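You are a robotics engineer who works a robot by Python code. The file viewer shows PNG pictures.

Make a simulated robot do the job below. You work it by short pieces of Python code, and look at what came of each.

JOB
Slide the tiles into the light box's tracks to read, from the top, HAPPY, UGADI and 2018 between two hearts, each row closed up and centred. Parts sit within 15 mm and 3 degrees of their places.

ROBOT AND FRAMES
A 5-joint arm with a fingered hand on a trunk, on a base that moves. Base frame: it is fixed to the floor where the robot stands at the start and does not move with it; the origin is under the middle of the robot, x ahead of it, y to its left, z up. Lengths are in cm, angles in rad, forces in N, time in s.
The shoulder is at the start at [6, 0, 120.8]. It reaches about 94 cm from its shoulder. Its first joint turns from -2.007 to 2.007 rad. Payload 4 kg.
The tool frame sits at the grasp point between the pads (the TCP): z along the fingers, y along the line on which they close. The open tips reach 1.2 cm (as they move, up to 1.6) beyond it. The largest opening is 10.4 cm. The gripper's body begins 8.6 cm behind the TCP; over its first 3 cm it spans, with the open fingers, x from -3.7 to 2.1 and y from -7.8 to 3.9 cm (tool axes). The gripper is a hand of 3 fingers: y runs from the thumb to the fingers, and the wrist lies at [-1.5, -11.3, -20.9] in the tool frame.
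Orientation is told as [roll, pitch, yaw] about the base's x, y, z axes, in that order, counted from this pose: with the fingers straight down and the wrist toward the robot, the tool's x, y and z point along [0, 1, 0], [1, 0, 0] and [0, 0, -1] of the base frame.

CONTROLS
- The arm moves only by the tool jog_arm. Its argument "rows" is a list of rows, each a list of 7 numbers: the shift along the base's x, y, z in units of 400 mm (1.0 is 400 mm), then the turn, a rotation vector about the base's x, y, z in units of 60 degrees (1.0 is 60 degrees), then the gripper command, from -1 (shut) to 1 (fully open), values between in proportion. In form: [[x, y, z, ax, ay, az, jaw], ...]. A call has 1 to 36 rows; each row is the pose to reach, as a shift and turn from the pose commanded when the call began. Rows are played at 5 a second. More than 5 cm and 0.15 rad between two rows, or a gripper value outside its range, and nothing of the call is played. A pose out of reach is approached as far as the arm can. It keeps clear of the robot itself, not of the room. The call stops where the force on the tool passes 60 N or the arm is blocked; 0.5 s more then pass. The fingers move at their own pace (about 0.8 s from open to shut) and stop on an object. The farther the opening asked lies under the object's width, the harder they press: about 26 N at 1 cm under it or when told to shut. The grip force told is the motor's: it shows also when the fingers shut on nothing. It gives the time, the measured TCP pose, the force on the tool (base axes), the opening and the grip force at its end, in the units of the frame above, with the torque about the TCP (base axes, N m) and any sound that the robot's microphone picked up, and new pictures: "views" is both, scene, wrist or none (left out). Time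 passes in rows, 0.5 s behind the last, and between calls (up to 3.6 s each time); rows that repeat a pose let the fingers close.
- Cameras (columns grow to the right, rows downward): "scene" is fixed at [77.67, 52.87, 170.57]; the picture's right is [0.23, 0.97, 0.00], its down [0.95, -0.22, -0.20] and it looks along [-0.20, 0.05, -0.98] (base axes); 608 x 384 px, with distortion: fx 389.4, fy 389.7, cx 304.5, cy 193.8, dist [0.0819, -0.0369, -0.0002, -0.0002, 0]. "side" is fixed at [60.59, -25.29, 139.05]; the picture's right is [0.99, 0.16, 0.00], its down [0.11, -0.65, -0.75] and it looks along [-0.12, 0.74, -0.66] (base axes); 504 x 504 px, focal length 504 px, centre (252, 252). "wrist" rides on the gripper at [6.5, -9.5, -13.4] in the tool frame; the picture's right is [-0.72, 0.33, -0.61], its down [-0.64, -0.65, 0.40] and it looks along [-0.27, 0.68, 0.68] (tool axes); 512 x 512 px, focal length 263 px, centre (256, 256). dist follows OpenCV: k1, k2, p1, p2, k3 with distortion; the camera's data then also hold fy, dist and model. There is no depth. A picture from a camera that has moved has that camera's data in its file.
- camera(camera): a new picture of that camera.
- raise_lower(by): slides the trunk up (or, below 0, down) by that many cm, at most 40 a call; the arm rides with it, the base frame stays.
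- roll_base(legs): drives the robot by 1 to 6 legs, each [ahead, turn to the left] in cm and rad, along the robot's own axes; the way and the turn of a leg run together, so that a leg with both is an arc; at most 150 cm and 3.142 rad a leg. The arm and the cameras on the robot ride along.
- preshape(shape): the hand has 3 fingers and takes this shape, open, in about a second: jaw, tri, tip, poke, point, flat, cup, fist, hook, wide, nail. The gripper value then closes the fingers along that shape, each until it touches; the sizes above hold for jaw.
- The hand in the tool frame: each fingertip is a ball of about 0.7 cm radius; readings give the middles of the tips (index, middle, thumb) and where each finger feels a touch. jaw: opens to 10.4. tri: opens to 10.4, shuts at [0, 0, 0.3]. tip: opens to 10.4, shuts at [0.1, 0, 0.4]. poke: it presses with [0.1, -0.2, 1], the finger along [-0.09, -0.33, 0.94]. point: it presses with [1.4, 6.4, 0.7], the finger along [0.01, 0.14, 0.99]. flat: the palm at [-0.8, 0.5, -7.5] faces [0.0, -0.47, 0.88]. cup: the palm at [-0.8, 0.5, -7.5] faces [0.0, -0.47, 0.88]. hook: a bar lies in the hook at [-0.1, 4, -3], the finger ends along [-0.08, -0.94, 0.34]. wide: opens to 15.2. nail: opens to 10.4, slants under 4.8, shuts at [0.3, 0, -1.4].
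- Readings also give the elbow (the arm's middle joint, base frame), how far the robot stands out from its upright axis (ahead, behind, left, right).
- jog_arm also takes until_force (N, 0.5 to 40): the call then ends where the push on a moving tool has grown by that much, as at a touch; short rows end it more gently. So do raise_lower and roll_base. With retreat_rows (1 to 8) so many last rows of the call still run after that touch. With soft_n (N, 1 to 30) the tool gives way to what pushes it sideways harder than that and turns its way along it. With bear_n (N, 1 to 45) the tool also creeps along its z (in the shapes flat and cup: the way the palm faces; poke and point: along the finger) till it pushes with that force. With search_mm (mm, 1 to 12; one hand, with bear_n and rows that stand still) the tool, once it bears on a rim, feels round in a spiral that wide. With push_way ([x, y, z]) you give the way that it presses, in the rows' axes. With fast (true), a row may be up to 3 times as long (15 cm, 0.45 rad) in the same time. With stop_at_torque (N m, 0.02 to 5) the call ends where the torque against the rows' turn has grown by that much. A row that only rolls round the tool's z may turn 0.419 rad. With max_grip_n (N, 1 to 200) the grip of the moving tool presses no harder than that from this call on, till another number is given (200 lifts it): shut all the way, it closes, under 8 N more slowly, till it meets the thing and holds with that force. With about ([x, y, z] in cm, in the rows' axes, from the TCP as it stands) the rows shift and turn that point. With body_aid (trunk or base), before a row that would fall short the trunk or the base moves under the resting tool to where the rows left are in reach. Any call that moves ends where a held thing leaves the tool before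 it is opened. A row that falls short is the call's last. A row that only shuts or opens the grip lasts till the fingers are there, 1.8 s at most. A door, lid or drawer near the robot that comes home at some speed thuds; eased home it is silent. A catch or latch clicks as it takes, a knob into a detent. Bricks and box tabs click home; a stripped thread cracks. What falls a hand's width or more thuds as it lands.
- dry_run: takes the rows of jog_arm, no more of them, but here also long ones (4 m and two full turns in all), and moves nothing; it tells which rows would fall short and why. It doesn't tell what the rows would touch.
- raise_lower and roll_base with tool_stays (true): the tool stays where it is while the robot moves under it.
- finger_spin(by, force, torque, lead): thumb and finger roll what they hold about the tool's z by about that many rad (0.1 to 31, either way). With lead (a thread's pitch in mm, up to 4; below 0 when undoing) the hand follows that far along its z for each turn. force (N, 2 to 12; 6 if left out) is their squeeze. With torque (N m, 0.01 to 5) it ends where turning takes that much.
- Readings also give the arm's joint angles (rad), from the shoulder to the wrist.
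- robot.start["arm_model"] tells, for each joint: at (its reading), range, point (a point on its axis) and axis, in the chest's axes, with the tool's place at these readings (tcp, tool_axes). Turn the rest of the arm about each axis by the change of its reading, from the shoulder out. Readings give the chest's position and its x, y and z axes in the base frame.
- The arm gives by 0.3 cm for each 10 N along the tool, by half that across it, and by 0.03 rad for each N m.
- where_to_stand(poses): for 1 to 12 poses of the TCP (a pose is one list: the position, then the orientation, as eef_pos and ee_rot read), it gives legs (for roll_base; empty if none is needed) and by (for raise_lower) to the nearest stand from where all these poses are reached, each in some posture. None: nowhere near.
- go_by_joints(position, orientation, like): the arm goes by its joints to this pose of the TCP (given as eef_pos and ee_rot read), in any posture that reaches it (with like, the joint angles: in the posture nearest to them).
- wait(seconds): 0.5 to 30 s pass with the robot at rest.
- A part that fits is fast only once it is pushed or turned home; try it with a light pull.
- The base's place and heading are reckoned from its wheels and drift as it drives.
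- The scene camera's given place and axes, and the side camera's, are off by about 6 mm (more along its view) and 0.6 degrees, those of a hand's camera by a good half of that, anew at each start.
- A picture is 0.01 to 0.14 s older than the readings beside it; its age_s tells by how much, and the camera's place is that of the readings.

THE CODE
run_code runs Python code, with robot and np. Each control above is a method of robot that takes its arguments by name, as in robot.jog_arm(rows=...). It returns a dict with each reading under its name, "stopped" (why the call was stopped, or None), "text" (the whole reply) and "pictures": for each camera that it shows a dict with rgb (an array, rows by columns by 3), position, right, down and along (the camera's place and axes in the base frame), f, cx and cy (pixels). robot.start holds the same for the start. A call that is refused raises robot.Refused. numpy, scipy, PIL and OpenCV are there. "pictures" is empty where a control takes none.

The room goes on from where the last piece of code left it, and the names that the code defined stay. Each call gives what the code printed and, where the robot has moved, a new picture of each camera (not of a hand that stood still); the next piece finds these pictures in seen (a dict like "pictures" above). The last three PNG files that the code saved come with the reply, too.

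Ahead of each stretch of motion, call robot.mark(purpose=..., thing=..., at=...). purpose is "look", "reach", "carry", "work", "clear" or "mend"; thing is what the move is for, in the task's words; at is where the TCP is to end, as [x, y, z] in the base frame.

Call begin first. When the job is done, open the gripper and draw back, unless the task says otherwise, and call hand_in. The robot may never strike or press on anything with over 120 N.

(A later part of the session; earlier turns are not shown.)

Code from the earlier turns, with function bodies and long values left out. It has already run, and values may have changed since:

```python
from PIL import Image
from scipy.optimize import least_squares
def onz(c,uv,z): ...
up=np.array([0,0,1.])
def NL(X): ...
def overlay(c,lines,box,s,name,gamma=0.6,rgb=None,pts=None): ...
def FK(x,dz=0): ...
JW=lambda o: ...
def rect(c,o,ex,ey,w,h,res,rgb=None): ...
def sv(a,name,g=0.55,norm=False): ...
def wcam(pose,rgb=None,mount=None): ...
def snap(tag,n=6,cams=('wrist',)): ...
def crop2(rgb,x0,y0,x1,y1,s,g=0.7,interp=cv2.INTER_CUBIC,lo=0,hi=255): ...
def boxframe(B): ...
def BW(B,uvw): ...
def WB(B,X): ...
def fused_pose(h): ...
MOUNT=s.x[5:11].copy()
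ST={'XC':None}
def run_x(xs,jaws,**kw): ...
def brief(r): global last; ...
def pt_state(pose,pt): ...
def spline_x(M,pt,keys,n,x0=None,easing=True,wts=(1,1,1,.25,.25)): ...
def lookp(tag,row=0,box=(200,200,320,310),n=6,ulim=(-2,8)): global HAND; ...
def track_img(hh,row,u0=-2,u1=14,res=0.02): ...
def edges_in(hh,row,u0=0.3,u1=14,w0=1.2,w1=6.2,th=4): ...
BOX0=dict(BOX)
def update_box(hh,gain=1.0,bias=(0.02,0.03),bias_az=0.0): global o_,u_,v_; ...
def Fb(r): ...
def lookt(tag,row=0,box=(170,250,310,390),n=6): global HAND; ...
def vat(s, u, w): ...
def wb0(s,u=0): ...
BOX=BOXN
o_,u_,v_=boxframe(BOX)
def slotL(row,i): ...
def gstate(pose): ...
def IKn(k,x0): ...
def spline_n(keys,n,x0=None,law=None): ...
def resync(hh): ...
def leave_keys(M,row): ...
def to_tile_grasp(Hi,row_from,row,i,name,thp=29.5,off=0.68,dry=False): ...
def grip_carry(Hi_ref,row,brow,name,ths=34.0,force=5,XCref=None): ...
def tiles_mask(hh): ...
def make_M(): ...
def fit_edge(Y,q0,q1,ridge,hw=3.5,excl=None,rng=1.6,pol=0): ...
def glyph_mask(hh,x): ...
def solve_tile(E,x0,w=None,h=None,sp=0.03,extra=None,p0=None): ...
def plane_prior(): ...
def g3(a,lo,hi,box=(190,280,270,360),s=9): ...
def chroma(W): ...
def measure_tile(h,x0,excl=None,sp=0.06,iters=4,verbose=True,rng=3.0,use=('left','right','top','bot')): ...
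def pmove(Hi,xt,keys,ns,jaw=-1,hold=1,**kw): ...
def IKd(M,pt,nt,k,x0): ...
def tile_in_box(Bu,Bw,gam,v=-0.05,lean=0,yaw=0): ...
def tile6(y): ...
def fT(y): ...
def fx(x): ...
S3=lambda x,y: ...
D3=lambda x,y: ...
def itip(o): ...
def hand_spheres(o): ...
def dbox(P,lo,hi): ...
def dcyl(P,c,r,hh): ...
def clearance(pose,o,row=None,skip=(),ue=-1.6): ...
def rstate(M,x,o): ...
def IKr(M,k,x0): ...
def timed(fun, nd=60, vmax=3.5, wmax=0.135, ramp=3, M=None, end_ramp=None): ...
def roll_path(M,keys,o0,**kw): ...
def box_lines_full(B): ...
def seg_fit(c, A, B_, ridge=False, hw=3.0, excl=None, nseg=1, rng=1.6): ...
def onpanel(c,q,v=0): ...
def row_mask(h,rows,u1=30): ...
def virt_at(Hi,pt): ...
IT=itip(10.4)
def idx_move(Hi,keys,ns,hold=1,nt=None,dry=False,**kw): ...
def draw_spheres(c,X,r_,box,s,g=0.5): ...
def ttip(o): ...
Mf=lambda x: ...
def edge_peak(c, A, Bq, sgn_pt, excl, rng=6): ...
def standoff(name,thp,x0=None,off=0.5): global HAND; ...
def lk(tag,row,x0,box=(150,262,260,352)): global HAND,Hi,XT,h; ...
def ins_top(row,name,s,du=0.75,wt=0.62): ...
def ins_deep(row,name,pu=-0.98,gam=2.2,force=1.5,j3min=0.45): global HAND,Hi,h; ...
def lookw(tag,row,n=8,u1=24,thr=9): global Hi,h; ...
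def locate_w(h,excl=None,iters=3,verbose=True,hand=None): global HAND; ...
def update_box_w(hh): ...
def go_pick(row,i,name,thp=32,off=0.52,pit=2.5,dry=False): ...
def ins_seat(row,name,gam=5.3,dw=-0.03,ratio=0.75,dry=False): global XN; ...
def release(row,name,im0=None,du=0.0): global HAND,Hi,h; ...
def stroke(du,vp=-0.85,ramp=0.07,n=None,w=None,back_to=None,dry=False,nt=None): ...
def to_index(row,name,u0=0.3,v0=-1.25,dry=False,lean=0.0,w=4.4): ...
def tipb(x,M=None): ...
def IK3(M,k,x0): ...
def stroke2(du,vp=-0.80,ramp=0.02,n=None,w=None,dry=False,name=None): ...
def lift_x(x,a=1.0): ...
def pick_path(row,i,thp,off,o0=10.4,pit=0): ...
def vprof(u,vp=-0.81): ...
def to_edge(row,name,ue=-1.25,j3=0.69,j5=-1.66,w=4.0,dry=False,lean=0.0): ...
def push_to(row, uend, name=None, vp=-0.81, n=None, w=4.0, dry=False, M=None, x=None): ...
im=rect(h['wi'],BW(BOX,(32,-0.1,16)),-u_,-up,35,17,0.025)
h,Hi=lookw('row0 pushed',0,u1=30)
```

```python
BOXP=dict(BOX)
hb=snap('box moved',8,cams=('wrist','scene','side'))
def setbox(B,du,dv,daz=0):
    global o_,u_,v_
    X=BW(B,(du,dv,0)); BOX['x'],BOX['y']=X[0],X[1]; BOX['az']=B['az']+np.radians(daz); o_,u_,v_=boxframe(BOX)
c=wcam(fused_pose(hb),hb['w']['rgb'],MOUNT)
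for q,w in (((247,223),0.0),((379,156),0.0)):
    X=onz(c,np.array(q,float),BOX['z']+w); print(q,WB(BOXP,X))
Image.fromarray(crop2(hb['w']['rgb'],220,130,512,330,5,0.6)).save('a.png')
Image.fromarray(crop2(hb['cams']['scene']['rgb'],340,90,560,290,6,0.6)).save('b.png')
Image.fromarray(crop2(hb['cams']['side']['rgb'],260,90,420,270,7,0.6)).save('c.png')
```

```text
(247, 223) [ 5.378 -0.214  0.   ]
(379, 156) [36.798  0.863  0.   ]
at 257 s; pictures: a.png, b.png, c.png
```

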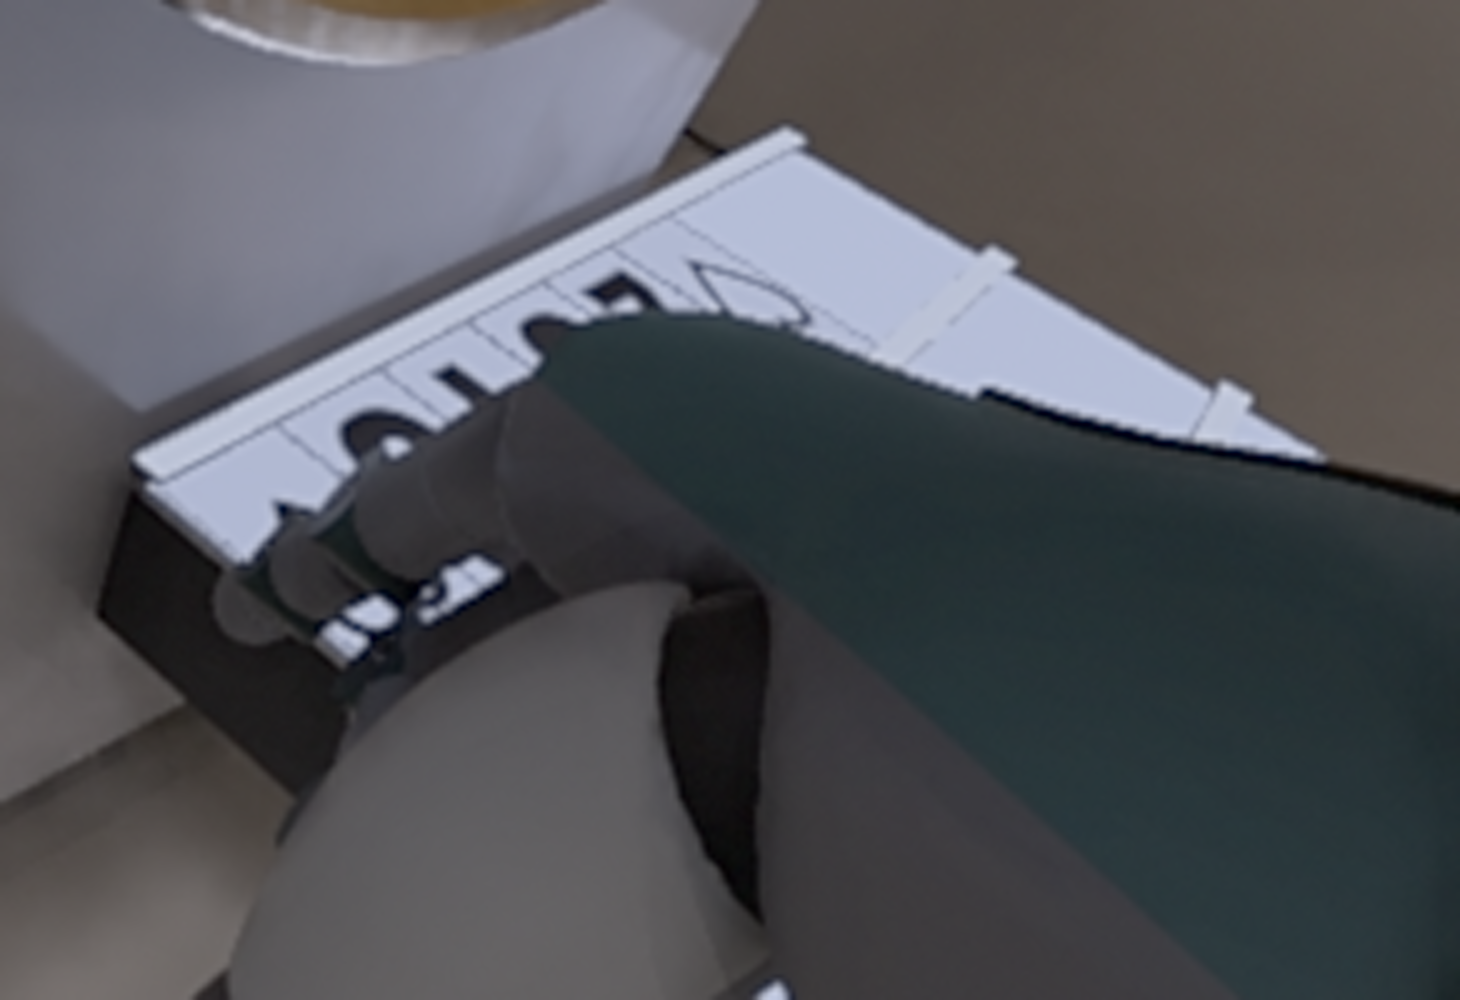

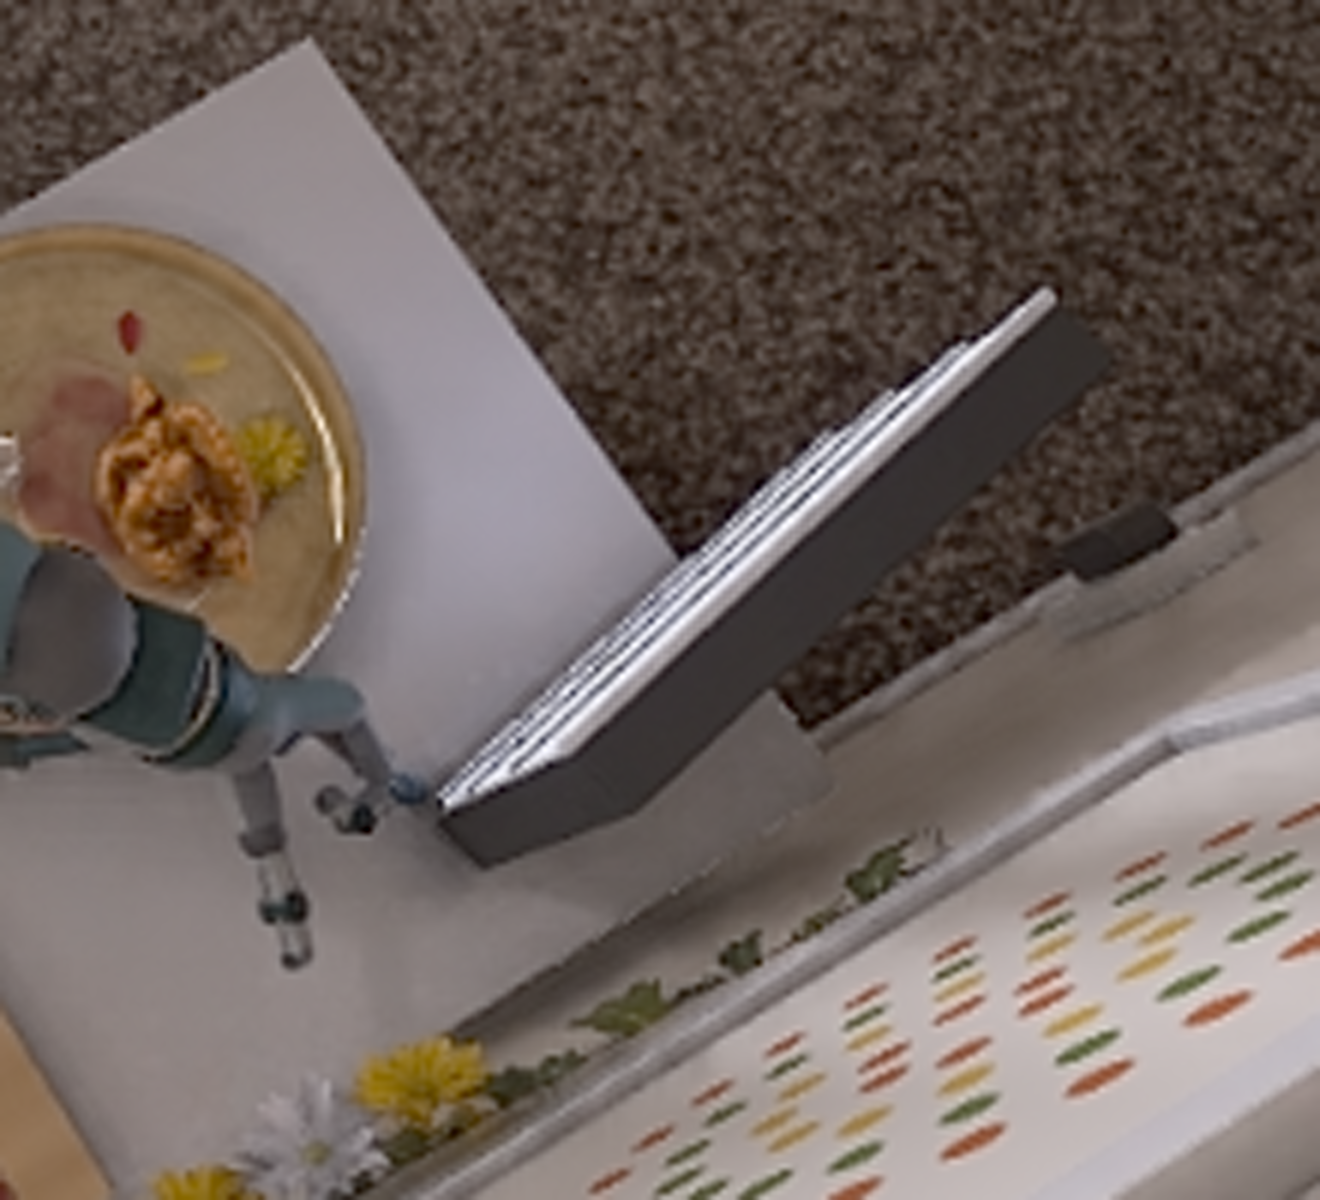

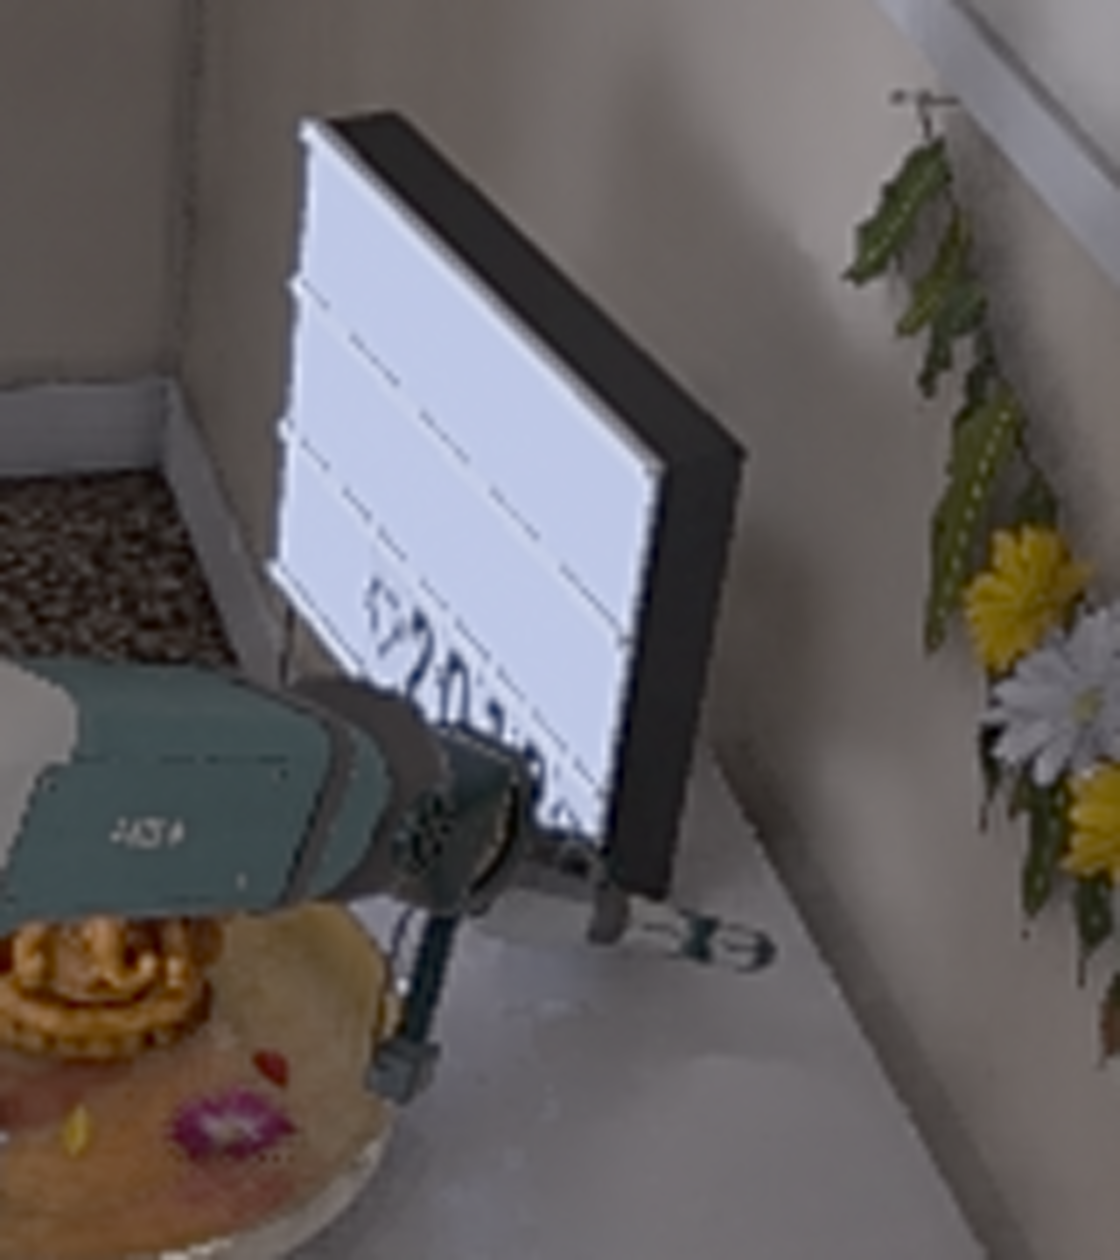

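```python
setbox(BOXP,5.3,0.05,-1.0); h=hb
for it in range(3):
    Hi=locate_w(h,row_mask(h,[0])); Hi=update_box_w(h)
print('tip in box',WB(BOX,Hi[0]+Hi[1]@IT),'box in previous frame',WB(BOXP,o_),'centre shift',WB(BOX0,BW(BOX,(15,2,0)))-[15,2,0])
print('edges',edges_in(h,0,0.3,30,0.62,1.15,9))
def boxwire(B):
    L=[]
    for w in (0,22.3): L.append((BW(B,[(0,0,w),(30,0,w),(30,4,w),(0,4,w),(0,0,w)]),(0,255,0)))
    for a,b in ((0,0),(30,0),(30,4),(0,4)): L.append((BW(B,[(a,b,0),(a,b,22.3)]),(0,255,0)))
    return L
overlay(h['wi'],box_lines_full(BOX)+boxwire(BOX),(220,130,512,330),5,'a.png')
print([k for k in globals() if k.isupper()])
```

```text
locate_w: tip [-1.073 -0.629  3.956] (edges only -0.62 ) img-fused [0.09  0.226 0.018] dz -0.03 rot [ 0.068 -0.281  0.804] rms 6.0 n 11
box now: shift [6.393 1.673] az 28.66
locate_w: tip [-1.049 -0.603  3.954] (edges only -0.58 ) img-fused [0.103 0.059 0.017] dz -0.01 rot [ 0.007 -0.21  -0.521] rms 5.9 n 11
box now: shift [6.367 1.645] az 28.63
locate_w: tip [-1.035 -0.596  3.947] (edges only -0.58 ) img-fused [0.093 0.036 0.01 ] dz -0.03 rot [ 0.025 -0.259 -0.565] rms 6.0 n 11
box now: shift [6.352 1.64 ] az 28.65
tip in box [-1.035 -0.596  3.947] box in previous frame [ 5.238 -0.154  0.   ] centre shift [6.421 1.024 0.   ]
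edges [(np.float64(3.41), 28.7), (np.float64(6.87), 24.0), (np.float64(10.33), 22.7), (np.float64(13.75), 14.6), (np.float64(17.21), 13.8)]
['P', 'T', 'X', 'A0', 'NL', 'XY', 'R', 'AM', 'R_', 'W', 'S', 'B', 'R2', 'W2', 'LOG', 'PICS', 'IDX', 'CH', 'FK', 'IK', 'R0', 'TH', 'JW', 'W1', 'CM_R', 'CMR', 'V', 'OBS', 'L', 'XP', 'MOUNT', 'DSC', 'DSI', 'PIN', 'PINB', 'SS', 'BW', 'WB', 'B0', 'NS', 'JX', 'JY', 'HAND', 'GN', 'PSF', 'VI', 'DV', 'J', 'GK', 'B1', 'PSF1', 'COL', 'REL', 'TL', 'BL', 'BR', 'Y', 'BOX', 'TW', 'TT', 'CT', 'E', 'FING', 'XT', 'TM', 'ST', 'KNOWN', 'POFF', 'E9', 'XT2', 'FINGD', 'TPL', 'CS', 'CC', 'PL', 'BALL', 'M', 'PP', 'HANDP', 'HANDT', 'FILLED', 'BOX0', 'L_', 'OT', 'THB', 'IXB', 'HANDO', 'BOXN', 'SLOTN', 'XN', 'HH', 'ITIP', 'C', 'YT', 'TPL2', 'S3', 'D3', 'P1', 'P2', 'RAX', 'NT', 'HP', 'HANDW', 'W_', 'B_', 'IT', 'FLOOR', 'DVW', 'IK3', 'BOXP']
at 257 s; pictures: a.png
```

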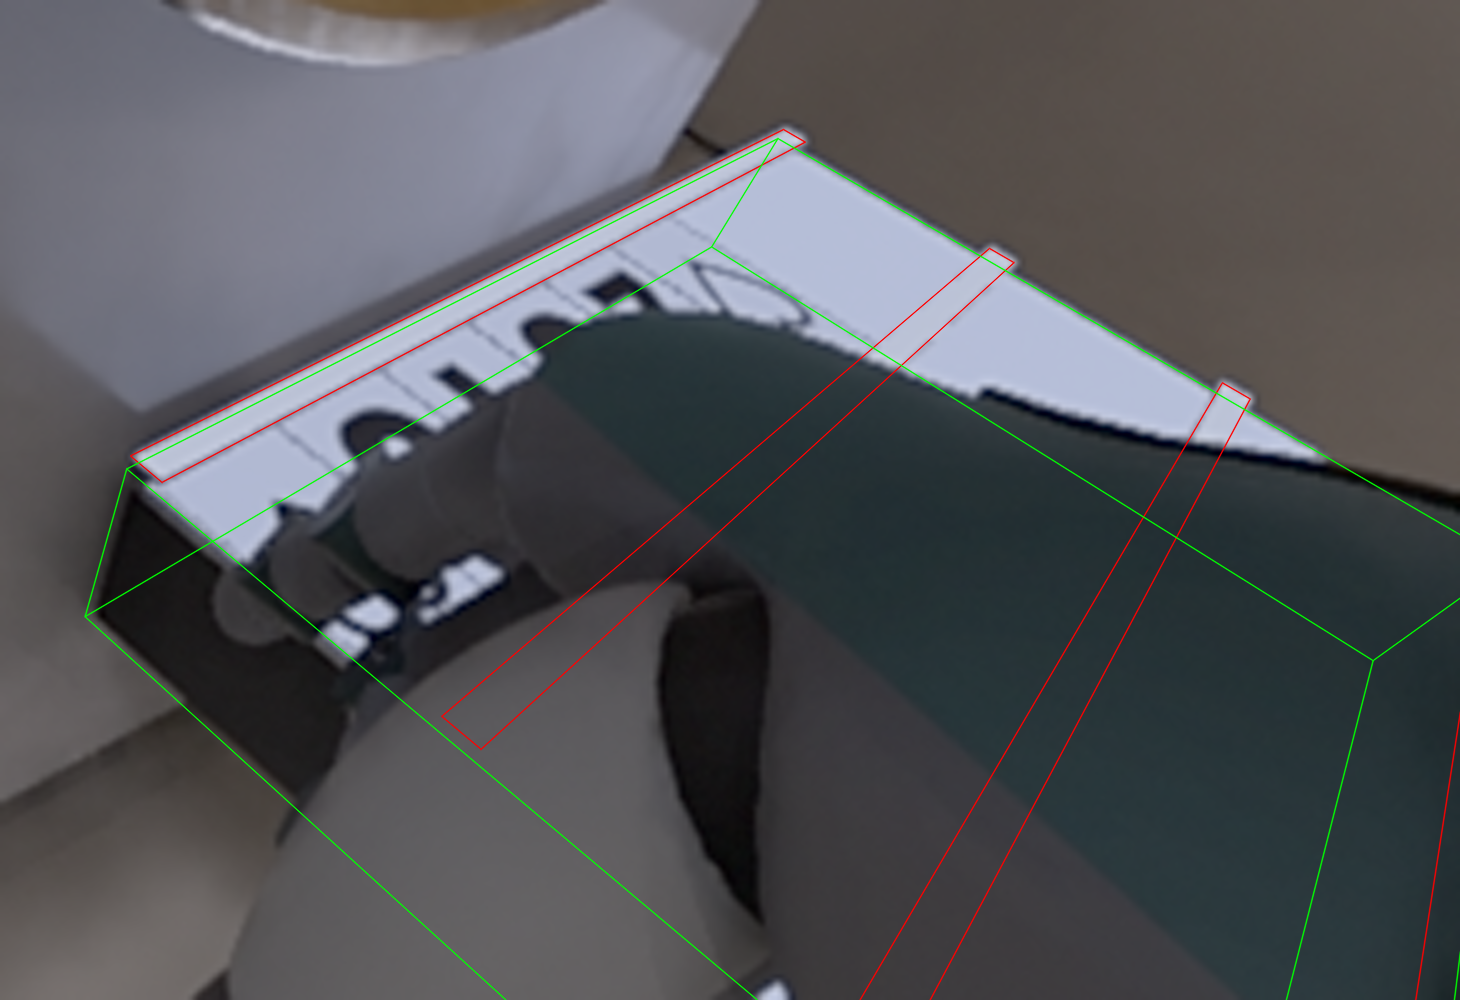

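```python
AMj=robot.start['arm_model']; print({k:(v if k!='joints' else None) for k,v in AMj.items()} if isinstance(AMj,dict) else AMj)
for q in ((0,0,0),(0,4,0),(30,0,0),(30,4,0)): print(q,NL(BW(BOX,q)),NL(BW(BOX0,q)))
def IKb(k,x0,pt=np.array([0,0,0.35]),lo=0.3):
    s=least_squares(lambda x:(pt_state(FK(x),pt)[:5]-k)*[1,1,1,.2,.2],x0,bounds=([-1.95,-0.31,lo,-2.02,-3],[1.95,2.7,2.56,2.02,3])); return s.x,np.linalg.norm(s.fun)
for w in (10,15,20.8):
  for th in (10,25,40,55,70):
    out=[]
    for pit in (0,8,16,24):
        x,e=IKb(np.array([1.3,2,w,th,pit]),np.array([-0.05,1.4,0.6,0.2,0.8])); out.append('p%d e%.2f j3 %.2f az %.0f'%(pit,e,x[2],pt_state(FK(x),np.array([0,0,.35]))[5]))
    print(w,th,out)
```

```text
{'at': [-0.0295, 1.68232, 0.0, 2.33071, 0.0, -2.0101, 0.0459], 'range': [[-1.95477, 1.95477], [-0.31416, 2.70526], [0.0, 0.0], [0.03491, 2.56563], [0.0, 0.0], [-2.00713, 2.00713], [-3.00197, 3.00197]], 'point': [[6.0, -0.01, -9.99], [6.0, -0.01, 0.01], [16.11, 0.29, -1.13], [39.29, 0.97, -7.48], [33.02, 0.79, -17.65], [14.57, 0.25, -33.17], [20.92, 0.43, -36.1]], 'axis': [[0.0, 0.0001, -1.0], [-0.0295, 0.9996, 0.0001], [0.0, 0.0, 0.0], [-0.0295, 0.9996, 0.0001], [0.0, 0.0, 0.0], [-0.0295, 0.9996, 0.0001], [0.9077, 0.0268, -0.4189]], 'slides': [False, False, False, False, False, False, False], 'tcp': [34.44, 2.5, -46.17], 'tool_axes': [[-0.0102, 0.9991, 0.0418], [0.8813, -0.0107, 0.4724], [0.4724, 0.0417, -0.8804]]}
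(0, 0, 0) [93.174 64.104 50.771] [92.468 57.582 50.771]
(0, 4, 0) [97.105 64.843 50.771] [96.427 58.16  50.771]
(30, 0, 0) [87.632 93.588 50.771] [88.137 87.268 50.771]
(30, 4, 0) [91.563 94.327 50.771] [92.095 87.845 50.771]
10 10 ['p0 e5.52 j3 0.30 az 14', 'p8 e4.41 j3 0.30 az 17', 'p16 e3.34 j3 0.30 az 19', 'p24 e2.35 j3 0.30 az 21']
10 25 ['p0 e4.36 j3 0.30 az -3', 'p8 e3.49 j3 0.30 az 2', 'p16 e2.62 j3 0.30 az 5', 'p24 e1.81 j3 0.30 az 7']
10 40 ['p0 e2.89 j3 0.30 az -12', 'p8 e2.26 j3 0.30 az -9', 'p16 e1.66 j3 0.30 az -6', 'p24 e1.15 j3 0.30 az -3']
10 55 ['p0 e1.53 j3 0.30 az -18', 'p8 e1.18 j3 0.30 az -16', 'p16 e0.93 j3 0.30 az -14', 'p24 e0.85 j3 0.30 az -12']
10 70 ['p0 e0.86 j3 0.30 az -22', 'p8 e0.92 j3 0.30 az -20', 'p16 e1.10 j3 0.30 az -19', 'p24 e1.40 j3 0.30 az -18']
15 10 ['p0 e5.30 j3 0.30 az 14', 'p8 e4.14 j3 0.30 az 17', 'p16 e3.00 j3 0.30 az 19', 'p24 e1.92 j3 0.30 az 21']
15 25 ['p0 e4.08 j3 0.30 az -3', 'p8 e3.15 j3 0.30 az 2', 'p16 e2.20 j3 0.30 az 5', 'p24 e1.29 j3 0.30 az 8']
15 40 ['p0 e2.49 j3 0.30 az -12', 'p8 e1.79 j3 0.30 az -9', 'p16 e1.08 j3 0.30 az -6', 'p24 e0.43 j3 0.30 az -3']
15 55 ['p0 e0.92 j3 0.30 az -18', 'p8 e0.45 j3 0.30 az -16', 'p16 e0.06 j3 0.30 az -13', 'p24 e0.00 j3 0.39 az -12']
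15 70 ['p0 e0.00 j3 0.37 az -22', 'p8 e0.00 j3 0.39 az -20', 'p16 e0.00 j3 0.34 az -20', 'p24 e0.18 j3 0.30 az -19']
20.8 10 ['p0 e5.32 j3 0.30 az 13', 'p8 e4.12 j3 0.30 az 17', 'p16 e2.93 j3 0.30 az 19', 'p24 e1.77 j3 0.30 az 21']
20.8 25 ['p0 e4.04 j3 0.30 az -3', 'p8 e3.07 j3 0.30 az 1', 'p16 e2.07 j3 0.30 az 5', 'p24 e1.07 j3 0.30 az 8']
20.8 40 ['p0 e2.36 j3 0.30 az -12', 'p8 e1.61 j3 0.30 az -9', 'p16 e0.82 j3 0.30 az -6', 'p24 e0.05 j3 0.30 az -3']
20.8 55 ['p0 e0.63 j3 0.30 az -18', 'p8 e0.07 j3 0.30 az -15', 'p16 e0.00 j3 0.48 az -13', 'p24 e0.00 j3 0.56 az -12']
20.8 70 ['p0 e0.00 j3 0.54 az -22', 'p8 e0.00 j3 0.57 az -20', 'p16 e0.00 j3 0.58 az -20', 'p24 e0.00 j3 0.56 az -19']
at 257 s; pictures: none, as the robot has not moved
```

```python
G=np.array([0,0,0.35])
for w in (16.5,18,19.5):
  for th in (58,62,66,70):
    out=[]
    for pit in (0,5,10):
        x,e=IKb(np.array([1.8,1.9,w,th,pit]),np.array([-0.05,1.4,0.6,0.2,0.8]),lo=0.25); out.append('p%d e%.2f j3 %.2f az %.0f'%(pit,e,x[2],pt_state(FK(x),G)[5]))
    print(w,th,out)
xg,e=IKb(np.array([1.8,1.9,19,66,6]),np.array([-0.05,1.4,0.6,0.2,0.8]),lo=0.25); print(xg,e)
for o_r in (6.8,4.6):
    p,R=FK(xg); C_,r_,nm=hand_spheres(o_r)
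    print(o_r,clearance((p,R),o_r)[:5])
    for c_,n_ in zip(C_,nm): print('  ',n_,WB(BOX,p+R@c_).round(1),end='')
    print()
```

```text
16.5 58 ['p0 e0.62 j3 0.25 az -19', 'p5 e0.34 j3 0.25 az -17', 'p10 e0.09 j3 0.25 az -16']
16.5 62 ['p0 e0.27 j3 0.25 az -20', 'p5 e0.04 j3 0.25 az -18', 'p10 e0.00 j3 0.35 az -17']
16.5 66 ['p0 e0.00 j3 0.28 az -21', 'p5 e0.00 j3 0.37 az -20', 'p10 e0.00 j3 0.40 az -19']
16.5 70 ['p0 e0.00 j3 0.39 az -22', 'p5 e0.00 j3 0.41 az -21', 'p10 e0.00 j3 0.41 az -20']
18 58 ['p0 e0.51 j3 0.25 az -19', 'p5 e0.22 j3 0.25 az -17', 'p10 e0.00 j3 0.30 az -16']
18 62 ['p0 e0.14 j3 0.25 az -20', 'p5 e0.00 j3 0.33 az -18', 'p10 e0.00 j3 0.41 az -17']
18 66 ['p0 e0.00 j3 0.37 az -21', 'p5 e0.00 j3 0.43 az -20', 'p10 e0.00 j3 0.46 az -19']
18 70 ['p0 e0.00 j3 0.44 az -22', 'p5 e0.00 j3 0.47 az -21', 'p10 e0.00 j3 0.47 az -20']
19.5 58 ['p0 e0.44 j3 0.25 az -19', 'p5 e0.13 j3 0.25 az -17', 'p10 e0.00 j3 0.36 az -16']
19.5 62 ['p0 e0.05 j3 0.25 az -20', 'p5 e0.00 j3 0.39 az -18', 'p10 e0.00 j3 0.45 az -17']
19.5 66 ['p0 e0.00 j3 0.41 az -21', 'p5 e0.00 j3 0.47 az -20', 'p10 e0.00 j3 0.50 az -19']
19.5 70 ['p0 e0.00 j3 0.48 az -22', 'p5 e0.00 j3 0.51 az -21', 'p10 e0.00 j3 0.52 az -20']
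[-0.073  1.441  0.463 -0.07   1.225] 1.5275374999216866e-12
6.8 [(0.73, 'panel', 'iDIP'), (0.98, 'leaves', 'itip'), (2.17, 'lips', 'mDIP'), (4.95, 'flower', 'body'), (10.52, 'ganesha', 'body2')]
   itip [ 0.4  5.8 19.5]   iDIP [-1.2  5.1 20.3]   iPIP [-3.2  4.1 21.4]   iprox [-4.9  2.8 22.3]   iMCP [-6.5  1.5 23.1]   ttip [ 3.1 -2.1 18.6]   tIP [ 1.2 -3.2 19.6]   tMCP [-1.3 -4.2 20.9]   tbase [-5.3 -4.6 22.9]   mPIP [-2.3  3.9 18.8]   mmid [-2.   2.6 19. ]   mDIP [-1.8  1.3 19.2]   mtip [-2.8 -0.2 20.2]   body [-5.7 -6.4 22. ]   body [-6.7 -3.6 22.3]   body [-7.7 -0.8 22.6]   body2 [-8.8 -8.7 23.3]   wrist [-13.1 -16.1  25.1]   cam [ -4.  -11.4  29.5]
4.6 [(-0.07, 'panel', 'itip'), (1.77, 'lips', 'tIP'), (2.0, 'leaves', 'iDIP'), (4.95, 'flower', 'body'), (10.52, 'ganesha', 'body2')]
   itip [ 0.8  4.7 19.3]   iDIP [-0.9  4.4 20.2]   iPIP [-3.1  3.8 21.3]   iprox [-4.8  2.6 22.2]   iMCP [-6.5  1.5 23.1]   ttip [ 2.8 -1.  18.7]   tIP [ 0.9 -2.4 19.7]   tMCP [-1.4 -3.7 20.9]   tbase [-5.3 -4.6 22.9]   mPIP [-2.3  3.9 18.8]   mmid [-2.   2.6 19. ]   mDIP [-1.8  1.3 19.2]   mtip [-2.8 -0.2 20.2]   body [-5.7 -6.4 22. ]   body [-6.7 -3.6 22.3]   body [-7.7 -0.8 22.6]   body2 [-8.8 -8.7 23.3]   wrist [-13.1 -16.1  25.1]   cam [ -4.  -11.4  29.5]
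at 257 s; pictures: none, as the robot has not moved
```

```python
OG=6.8
xg,e=IKb(np.array([1.6,1.95,20.0,62,8]),np.array([-0.05,1.4,0.6,0.2,0.8]),lo=0.25); print(xg,e,pt_state(FK(xg),G))
xp,e=IKb(np.array([-1.2,1.7,20.2,62,7]),xg,lo=0.25)
M=FK; xc=ST['XC']; pre=[IK3(M,tipb(xc,M)+d,xc) for d in ([-0.4,-0.15,0.0],[-1.3,-0.35,0.15])]
kg=rstate(M,xg,OG); kp=rstate(M,xp,OG)
try:
    ST['XC']=pre[-1]; k0=rstate(M,ST['XC'],10.4); Jf=lambda f:k0[4]+(kp[4]-k0[4])*f; Ff=lambda f:k0[3]+(kp[3]-k0[3])*f
    keys=[(-3.5,-0.9,6.0,Ff(.1),Jf(.1),9.6),(-4.6,0.6,11.5,Ff(.45),Jf(.42),7.8),(-4.4,3.9,17.8,Ff(.85),Jf(.82),OG),kp,kg]
    xs,os_=roll_path(M,keys,10.4,ramp=2,end_ramp=6)
finally: ST['XC']=xc
xs=pre+xs; os_=[10.4]*2+os_; print(len(xs))
for x,o_r in zip(xs,os_): p,R=M(x); print(WB(BOX,p+R@itip(o_r)).round(1),WB(BOX,p+R@ttip(o_r)).round(1),round(o_r,1),x.round(2),clearance(M(x),o_r)[:2])
# the pull
for du,dv,th in ((0,0,62),(-3.2,-0.6,58),(-6.4,-1.1,54)):
    x,e=IKb(np.array([1.6+du,1.95+dv,20.25,th,8]),xg,lo=0.25); print(x,pt_state(FK(x),G),[c_ for c_ in clearance(FK(x),4.6) if c_[1] not in('panel','lips')][:3])
```

```text
[-0.071  1.415  0.458 -0.011  1.15 ] 1.5081710749477395e-11 [  1.6     1.95   20.     62.      8.    -17.798]
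27
[-1.5 -0.8  4. ] [-12.3  -0.2   8.9] 10.4 [-0.09  1.38  0.69  0.13 -1.66] [(0.78, 'panel', 'itip'), (2.25, 'lips', 'mPIP')]
[-2.4 -1.   4.2] [-13.1  -0.3   9.2] 10.4 [-0.08  1.36  0.69  0.19 -1.66] [(1.68, 'panel', 'itip'), (2.97, 'lips', 'mPIP')]
[-2.5 -1.   4.4] [-13.4  -0.5   9.2] 10.3 [-0.08  1.35  0.71  0.18 -1.63] [(1.84, 'panel', 'itip'), (2.97, 'lips', 'itip')]
[-3.  -0.9  5.1] [-14.   -1.2   8.9] 10.0 [-0.08  1.32  0.78  0.14 -1.52] [(2.28, 'panel', 'itip'), (2.88, 'lips', 'itip')]
[-3.5 -0.9  5.9] [-14.4  -1.9   8.6] 9.6 [-0.07  1.28  0.83  0.1  -1.39] [(2.73, 'panel', 'itip'), (2.89, 'lips', 'itip')]
[-3.8 -0.8  6.8] [-14.4  -2.7   8.3] 9.3 [-0.07  1.26  0.87  0.06 -1.25] [(2.96, 'lips', 'itip'), (2.98, 'panel', 'itip')]
[-4.  -0.6  7.7] [-14.3  -3.3   8. ] 9.0 [-0.06  1.24  0.9   0.03 -1.11] [(3.17, 'lips', 'itip'), (3.2, 'panel', 'itip')]
[-4.2 -0.4  8.5] [-13.9  -3.8   7.9] 8.7 [-0.06  1.23  0.92  0.   -0.97] [(3.39, 'panel', 'itip'), (3.41, 'lips', 'itip')]
[-4.4 -0.2  9.4] [-13.4  -4.2   7.9] 8.4 [-0.05  1.22  0.93 -0.02 -0.83] [(3.55, 'panel', 'itip'), (3.78, 'lips', 'itip')]
[-4.5  0.1 10.2] [-12.7  -4.5   8. ] 8.1 [-0.05  1.21  0.94 -0.04 -0.69] [(3.61, 'panel', 'iDIP'), (4.05, 'lips', 'iPIP')]
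[-4.6  0.4 11. ] [-12.   -4.7   8.1] 7.9 [-0.05  1.2   0.95 -0.06 -0.55] [(3.66, 'panel', 'iDIP'), (3.95, 'lips', 'iPIP')]
[-4.6  0.7 11.9] [-11.1  -4.9   8.4] 7.7 [-0.05  1.2   0.95 -0.08 -0.41] [(3.71, 'panel', 'iDIP'), (3.78, 'lips', 'iDIP')]
[-4.6  1.1 12.7] [-10.1  -5.    8.8] 7.5 [-0.04  1.19  0.95 -0.09 -0.27] [(3.74, 'panel', 'itip'), (3.8, 'lips', 'iDIP')]
[-4.6  1.5 13.4] [-9.1 -5.   9.4] 7.4 [-0.04  1.19  0.95 -0.11 -0.13] [(3.73, 'panel', 'itip'), (3.93, 'lips', 'iDIP')]
[-4.6  1.9 14.2] [-8.1 -4.9 10. ] 7.2 [-0.04  1.19  0.94 -0.12  0.01] [(3.72, 'panel', 'itip'), (3.9, 'leaves', 'itip')]
[-4.5  2.3 15. ] [-7.1 -4.7 10.8] 7.1 [-0.04  1.2   0.93 -0.13  0.15] [(3.49, 'leaves', 'itip'), (3.69, 'panel', 'itip')]
[-4.5  2.7 15.8] [-6.1 -4.5 11.7] 7.0 [-0.03  1.2   0.91 -0.14  0.29] [(3.05, 'leaves', 'itip'), (3.66, 'panel', 'itip')]
[-4.5  3.2 16.5] [-5.1 -4.2 12.7] 6.9 [-0.03  1.21  0.9  -0.15  0.43] [(2.62, 'leaves', 'itip'), (3.63, 'panel', 'itip')]
[-4.4  3.6 17.3] [-4.2 -3.9 13.8] 6.8 [-0.03  1.21  0.88 -0.15  0.57] [(2.18, 'leaves', 'itip'), (3.58, 'panel', 'itip')]
[-4.4  4.1 18.1] [-3.4 -3.6 15. ] 6.8 [-0.03  1.22  0.87 -0.16  0.71] [(1.77, 'leaves', 'itip'), (3.39, 'flower', 'body')]
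[-4.1  4.5 19. ] [-2.4 -3.2 16.4] 6.8 [-0.03  1.22  0.84 -0.16  0.86] [(1.4, 'leaves', 'itip'), (2.99, 'flower', 'body')]
[-3.8  4.9 19.7] [-1.5 -2.9 17.7] 6.8 [-0.03  1.23  0.81 -0.15  0.99] [(1.09, 'leaves', 'itip'), (2.46, 'panel', 'ttip')]
[-3.4  5.2 20.3] [-0.7 -2.5 18.9] 6.8 [-0.04  1.25  0.77 -0.14  1.09] [(0.83, 'leaves', 'itip'), (1.82, 'panel', 'ttip')]
[-2.4  5.6 20.7] [ 0.5 -2.1 19.6] 6.8 [-0.05  1.29  0.7  -0.11  1.16] [(0.63, 'leaves', 'itip'), (1.32, 'panel', 'ttip')]
[-0.9  5.8 20.7] [ 1.9 -2.  19.5] 6.8 [-0.06  1.35  0.58 -0.07  1.16] [(0.73, 'leaves', 'itip'), (1.17, 'panel', 'ttip')]
[ 0.   5.8 20.6] [ 2.7 -1.9 19.4] 6.8 [-0.07  1.4   0.49 -0.03  1.15] [(0.85, 'leaves', 'itip'), (1.02, 'panel', 'iDIP')]
[ 0.3  5.8 20.6] [ 3.  -1.9 19.4] 6.8 [-0.07  1.42  0.46 -0.01  1.15] [(0.81, 'panel', 'iDIP'), (0.9, 'leaves', 'itip')]
[-0.071  1.409  0.462 -0.009  1.15 ] [  1.6     1.95   20.25   62.      8.    -17.798] [(1.9, 'leaves', 'iDIP'), (4.67, 'flower', 'body'), (12.17, 'ganesha', 'body2')]
[-0.043  1.252  0.735 -0.075  1.1  ] [ -1.6     1.35   20.25   58.      8.    -17.929] [(1.91, 'leaves', 'iDIP'), (2.86, 'flower', 'body'), (13.32, 'ganesha', 'body')]
[-0.014  1.156  0.888 -0.082  1.048] [ -4.8     0.85   20.25   54.      8.    -17.976] [(1.77, 'flower', 'body'), (1.82, 'leaves', 'iDIP'), (14.06, 'ganesha', 'tIP')]
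at 257 s; pictures: none, as the robot has not moved
```

```python
try:
    ST['XC']=pre[-1]; xs,os_=roll_path(FK,keys,10.4,ramp=2,end_ramp=8)
finally: ST['XC']=xc
xs=pre+xs; os_=[10.4]*2+os_
robot.mark(purpose='mend',thing='light box',at=[float(v) for v in FK(xs[-1])[0]])
run_x(xs,[JW(o_r) for o_r in os_])
hg=snap('box pregrip',6,cams=('wrist','scene','side')); pf=fused_pose(hg); print(pt_state(pf,G))
c=wcam(pf,hg['w']['rgb'],MOUNT)
overlay(c,box_lines_full(BOX)+boxwire(BOX),(60,150,400,512),3,'a.png')
Image.fromarray(crop2(hg['cams']['scene']['rgb'],360,140,540,290,7,0.6)).save('b.png')
Image.fromarray(crop2(hg['cams']['side']['rgb'],280,90,440,250,7,0.6)).save('c.png')
```

```text
t 263.5 stop None F [-0.1, 0.4, -0.5] T [0.0, -0.01, -0.01] open 7.02 0.0 tips [[-0.02, 4.1, 0.36], [-0.94, -0.34, -4.73], [0.0, -4.15, 0.28]] {}
[  1.537   2.007  19.941  61.411   7.785 -17.703]
at 263 s; pictures: scene, wrist, side, a.png, b.png, c.png
```

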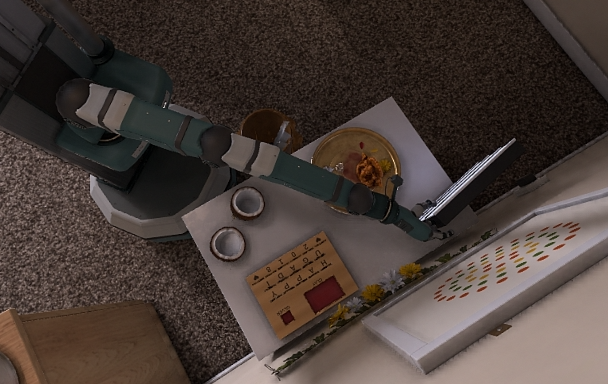

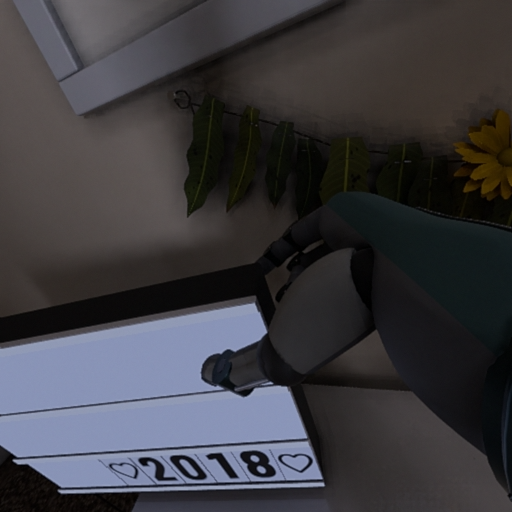

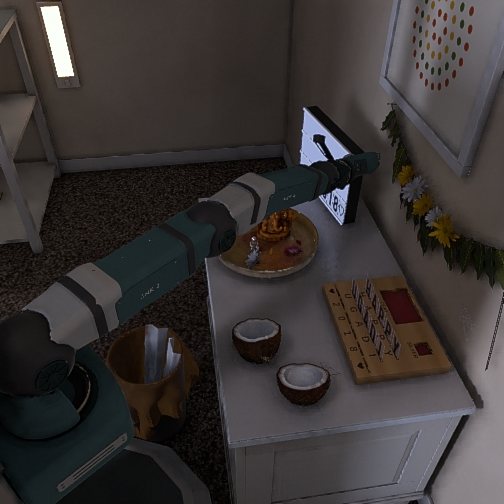

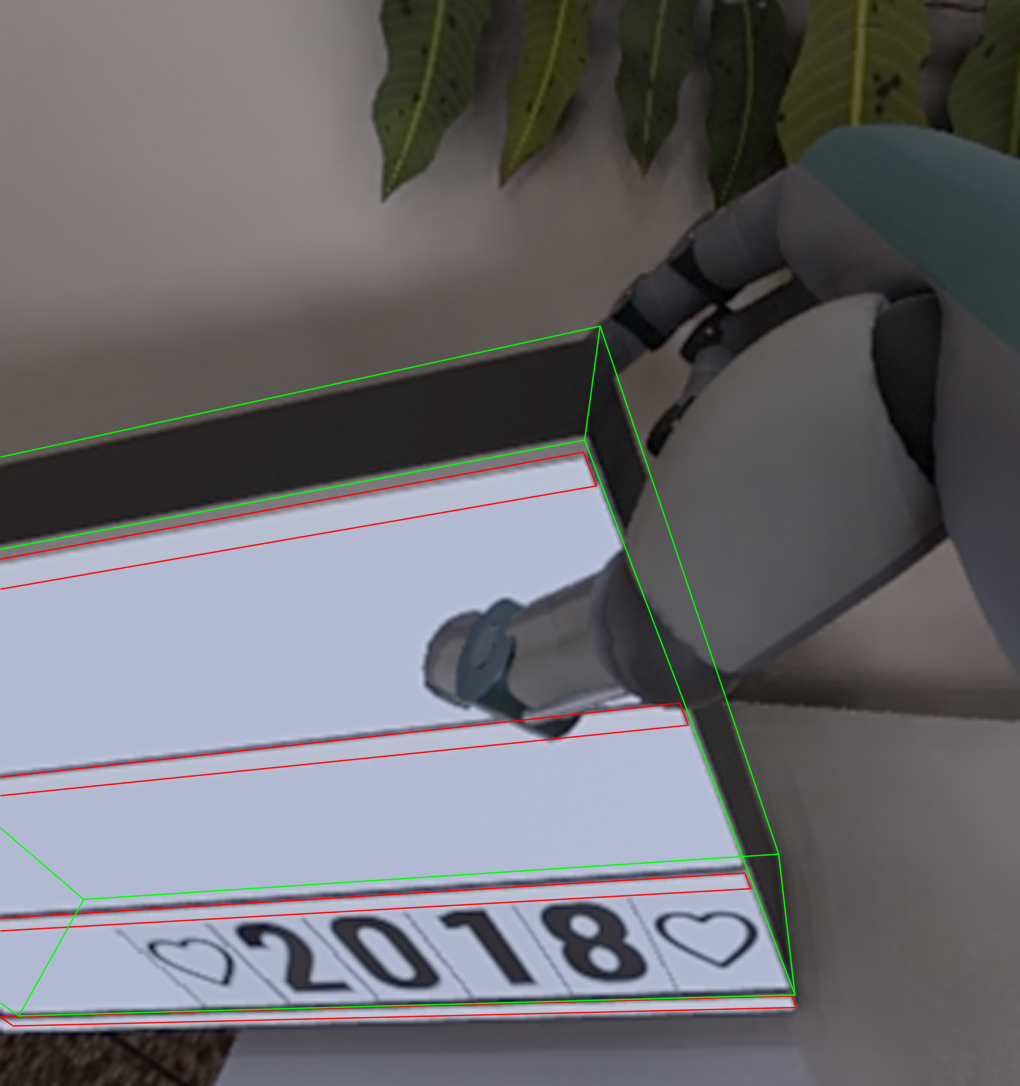

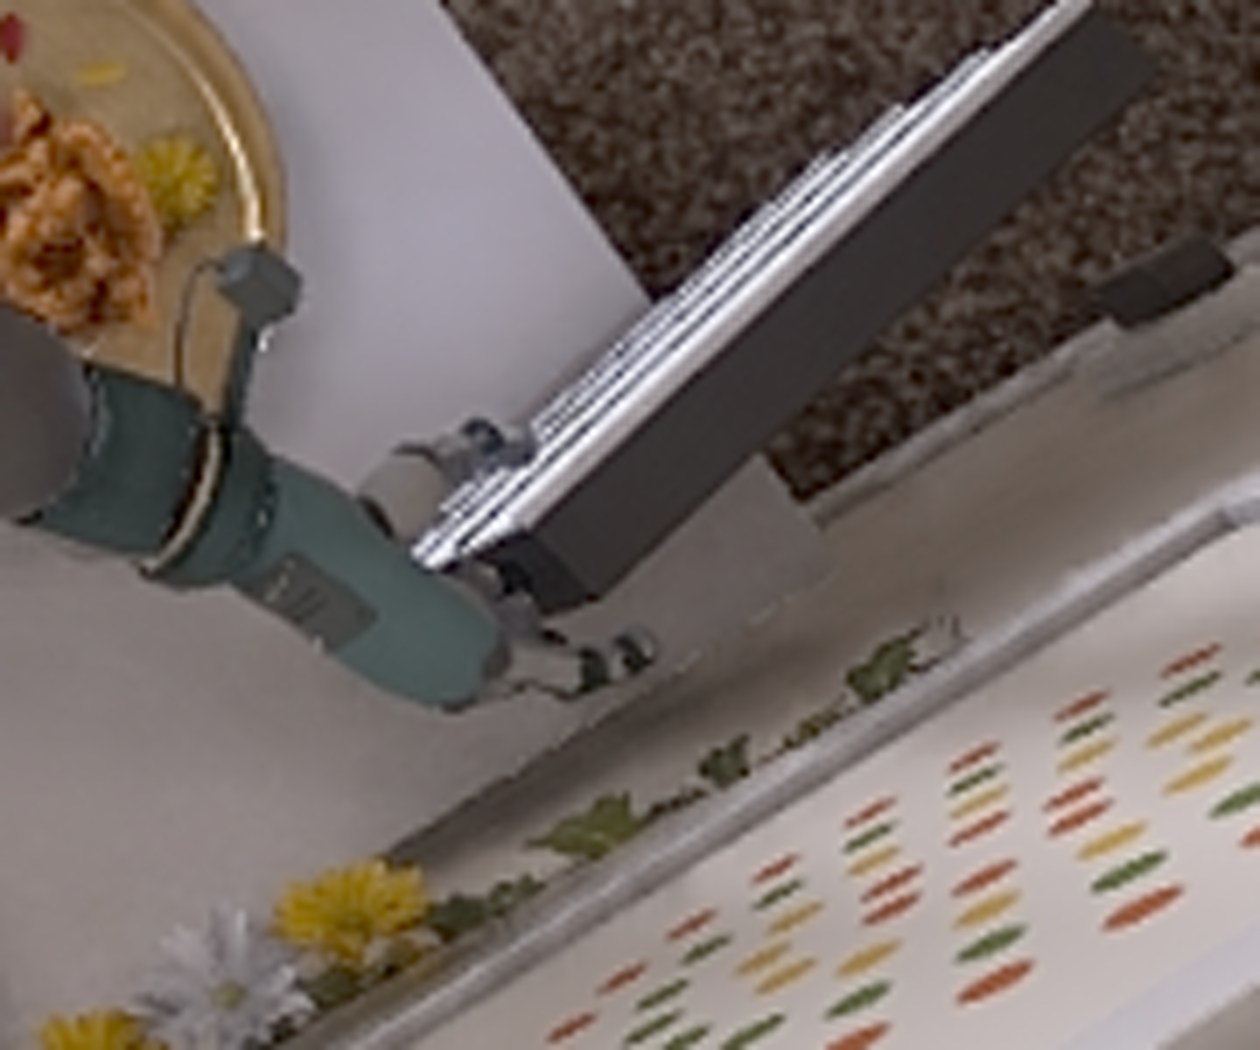

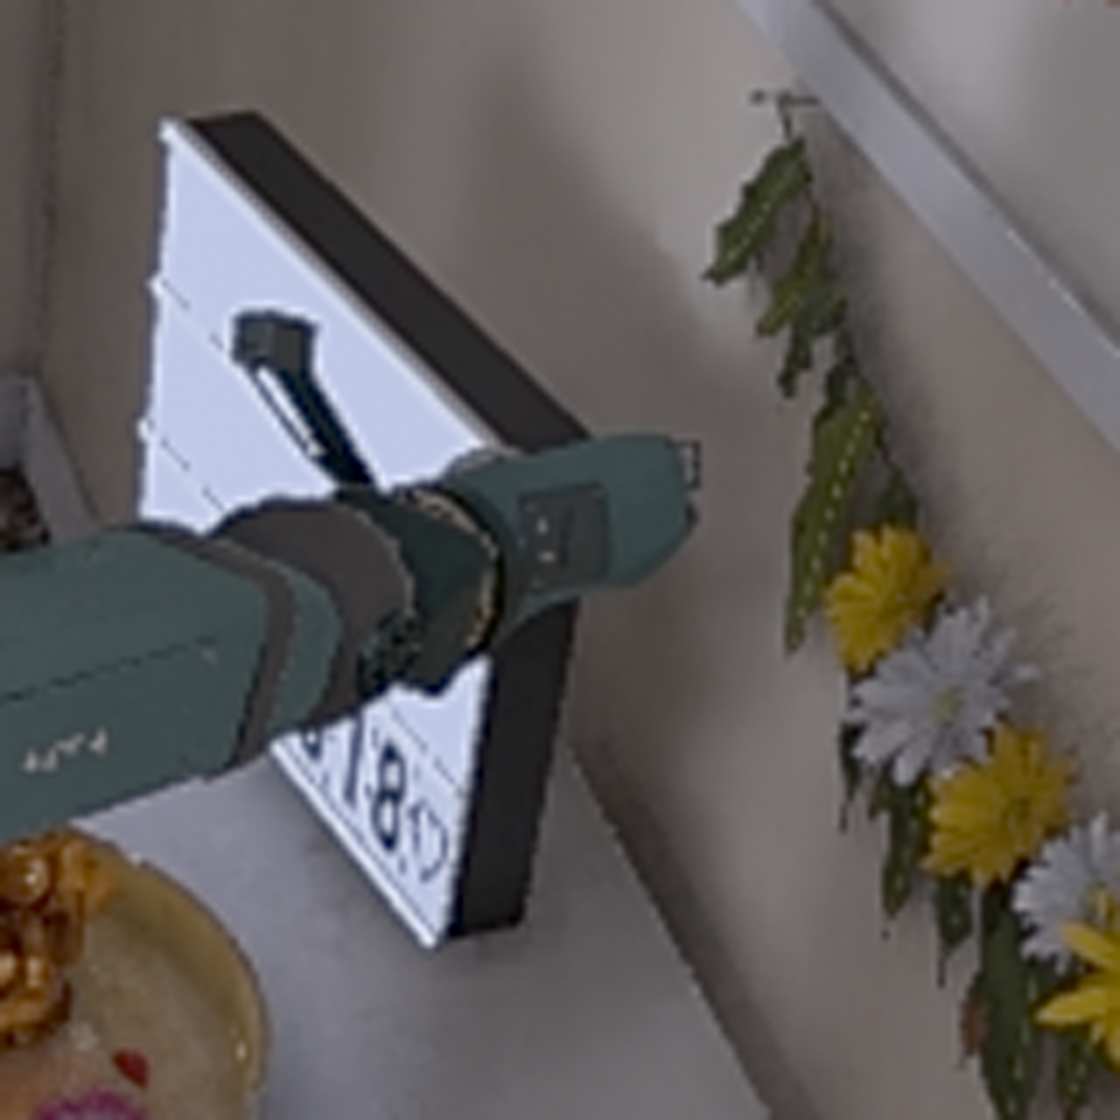

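```python
robot.mark(purpose='mend',thing='light box',at=[float(v) for v in FK(ST['XC'])[0]])
run_x([ST['XC']]*5,[JW(5.4),JW(4.4),JW(3.0),JW(2.5),JW(2.5)],max_grip_n=7)
def boxlook(tag,n=6):
    hh=snap(tag,n,cams=('wrist','scene')); pf=fused_pose(hh); c=wcam(pf,hh['w']['rgb'],MOUNT); hh['c']=c
    print('G',pt_state(pf,G),'F',Fb(last)); 
    for t in (last.get('touch') or []):
        if t is not None: print(' touch',WB(BOX,pf[0]+pf[1]@np.array(t)))
    overlay(c,box_lines_full(BOX)+boxwire(BOX),(0,200,400,512),3,'a.png'); return hh
hg2=boxlook('box gripped')
```

```text
t 266.2 stop None F [0.0, -1.2, -0.1] T [-0.04, 0.04, 0.05] open 3.79 7.0 tips [[-0.05, 2.37, 0.35], [-0.87, -0.36, -5.82], [0.09, -2.73, 0.29]] {'mean force': [-0.05, -0.28, -0.05], 'touch': [[0.0, 1.98, 0.13], None, [-0.03, -2.37, 0.54]]}
G [  1.586   1.988  19.901  61.467   7.822 -17.634] F [-0.222 -0.178 -0.05 ]
 touch [ 0.812  3.785 20.275]
 touch [ 2.438 -0.188 19.463]
at 266 s; pictures: scene, wrist, side, a.png
```

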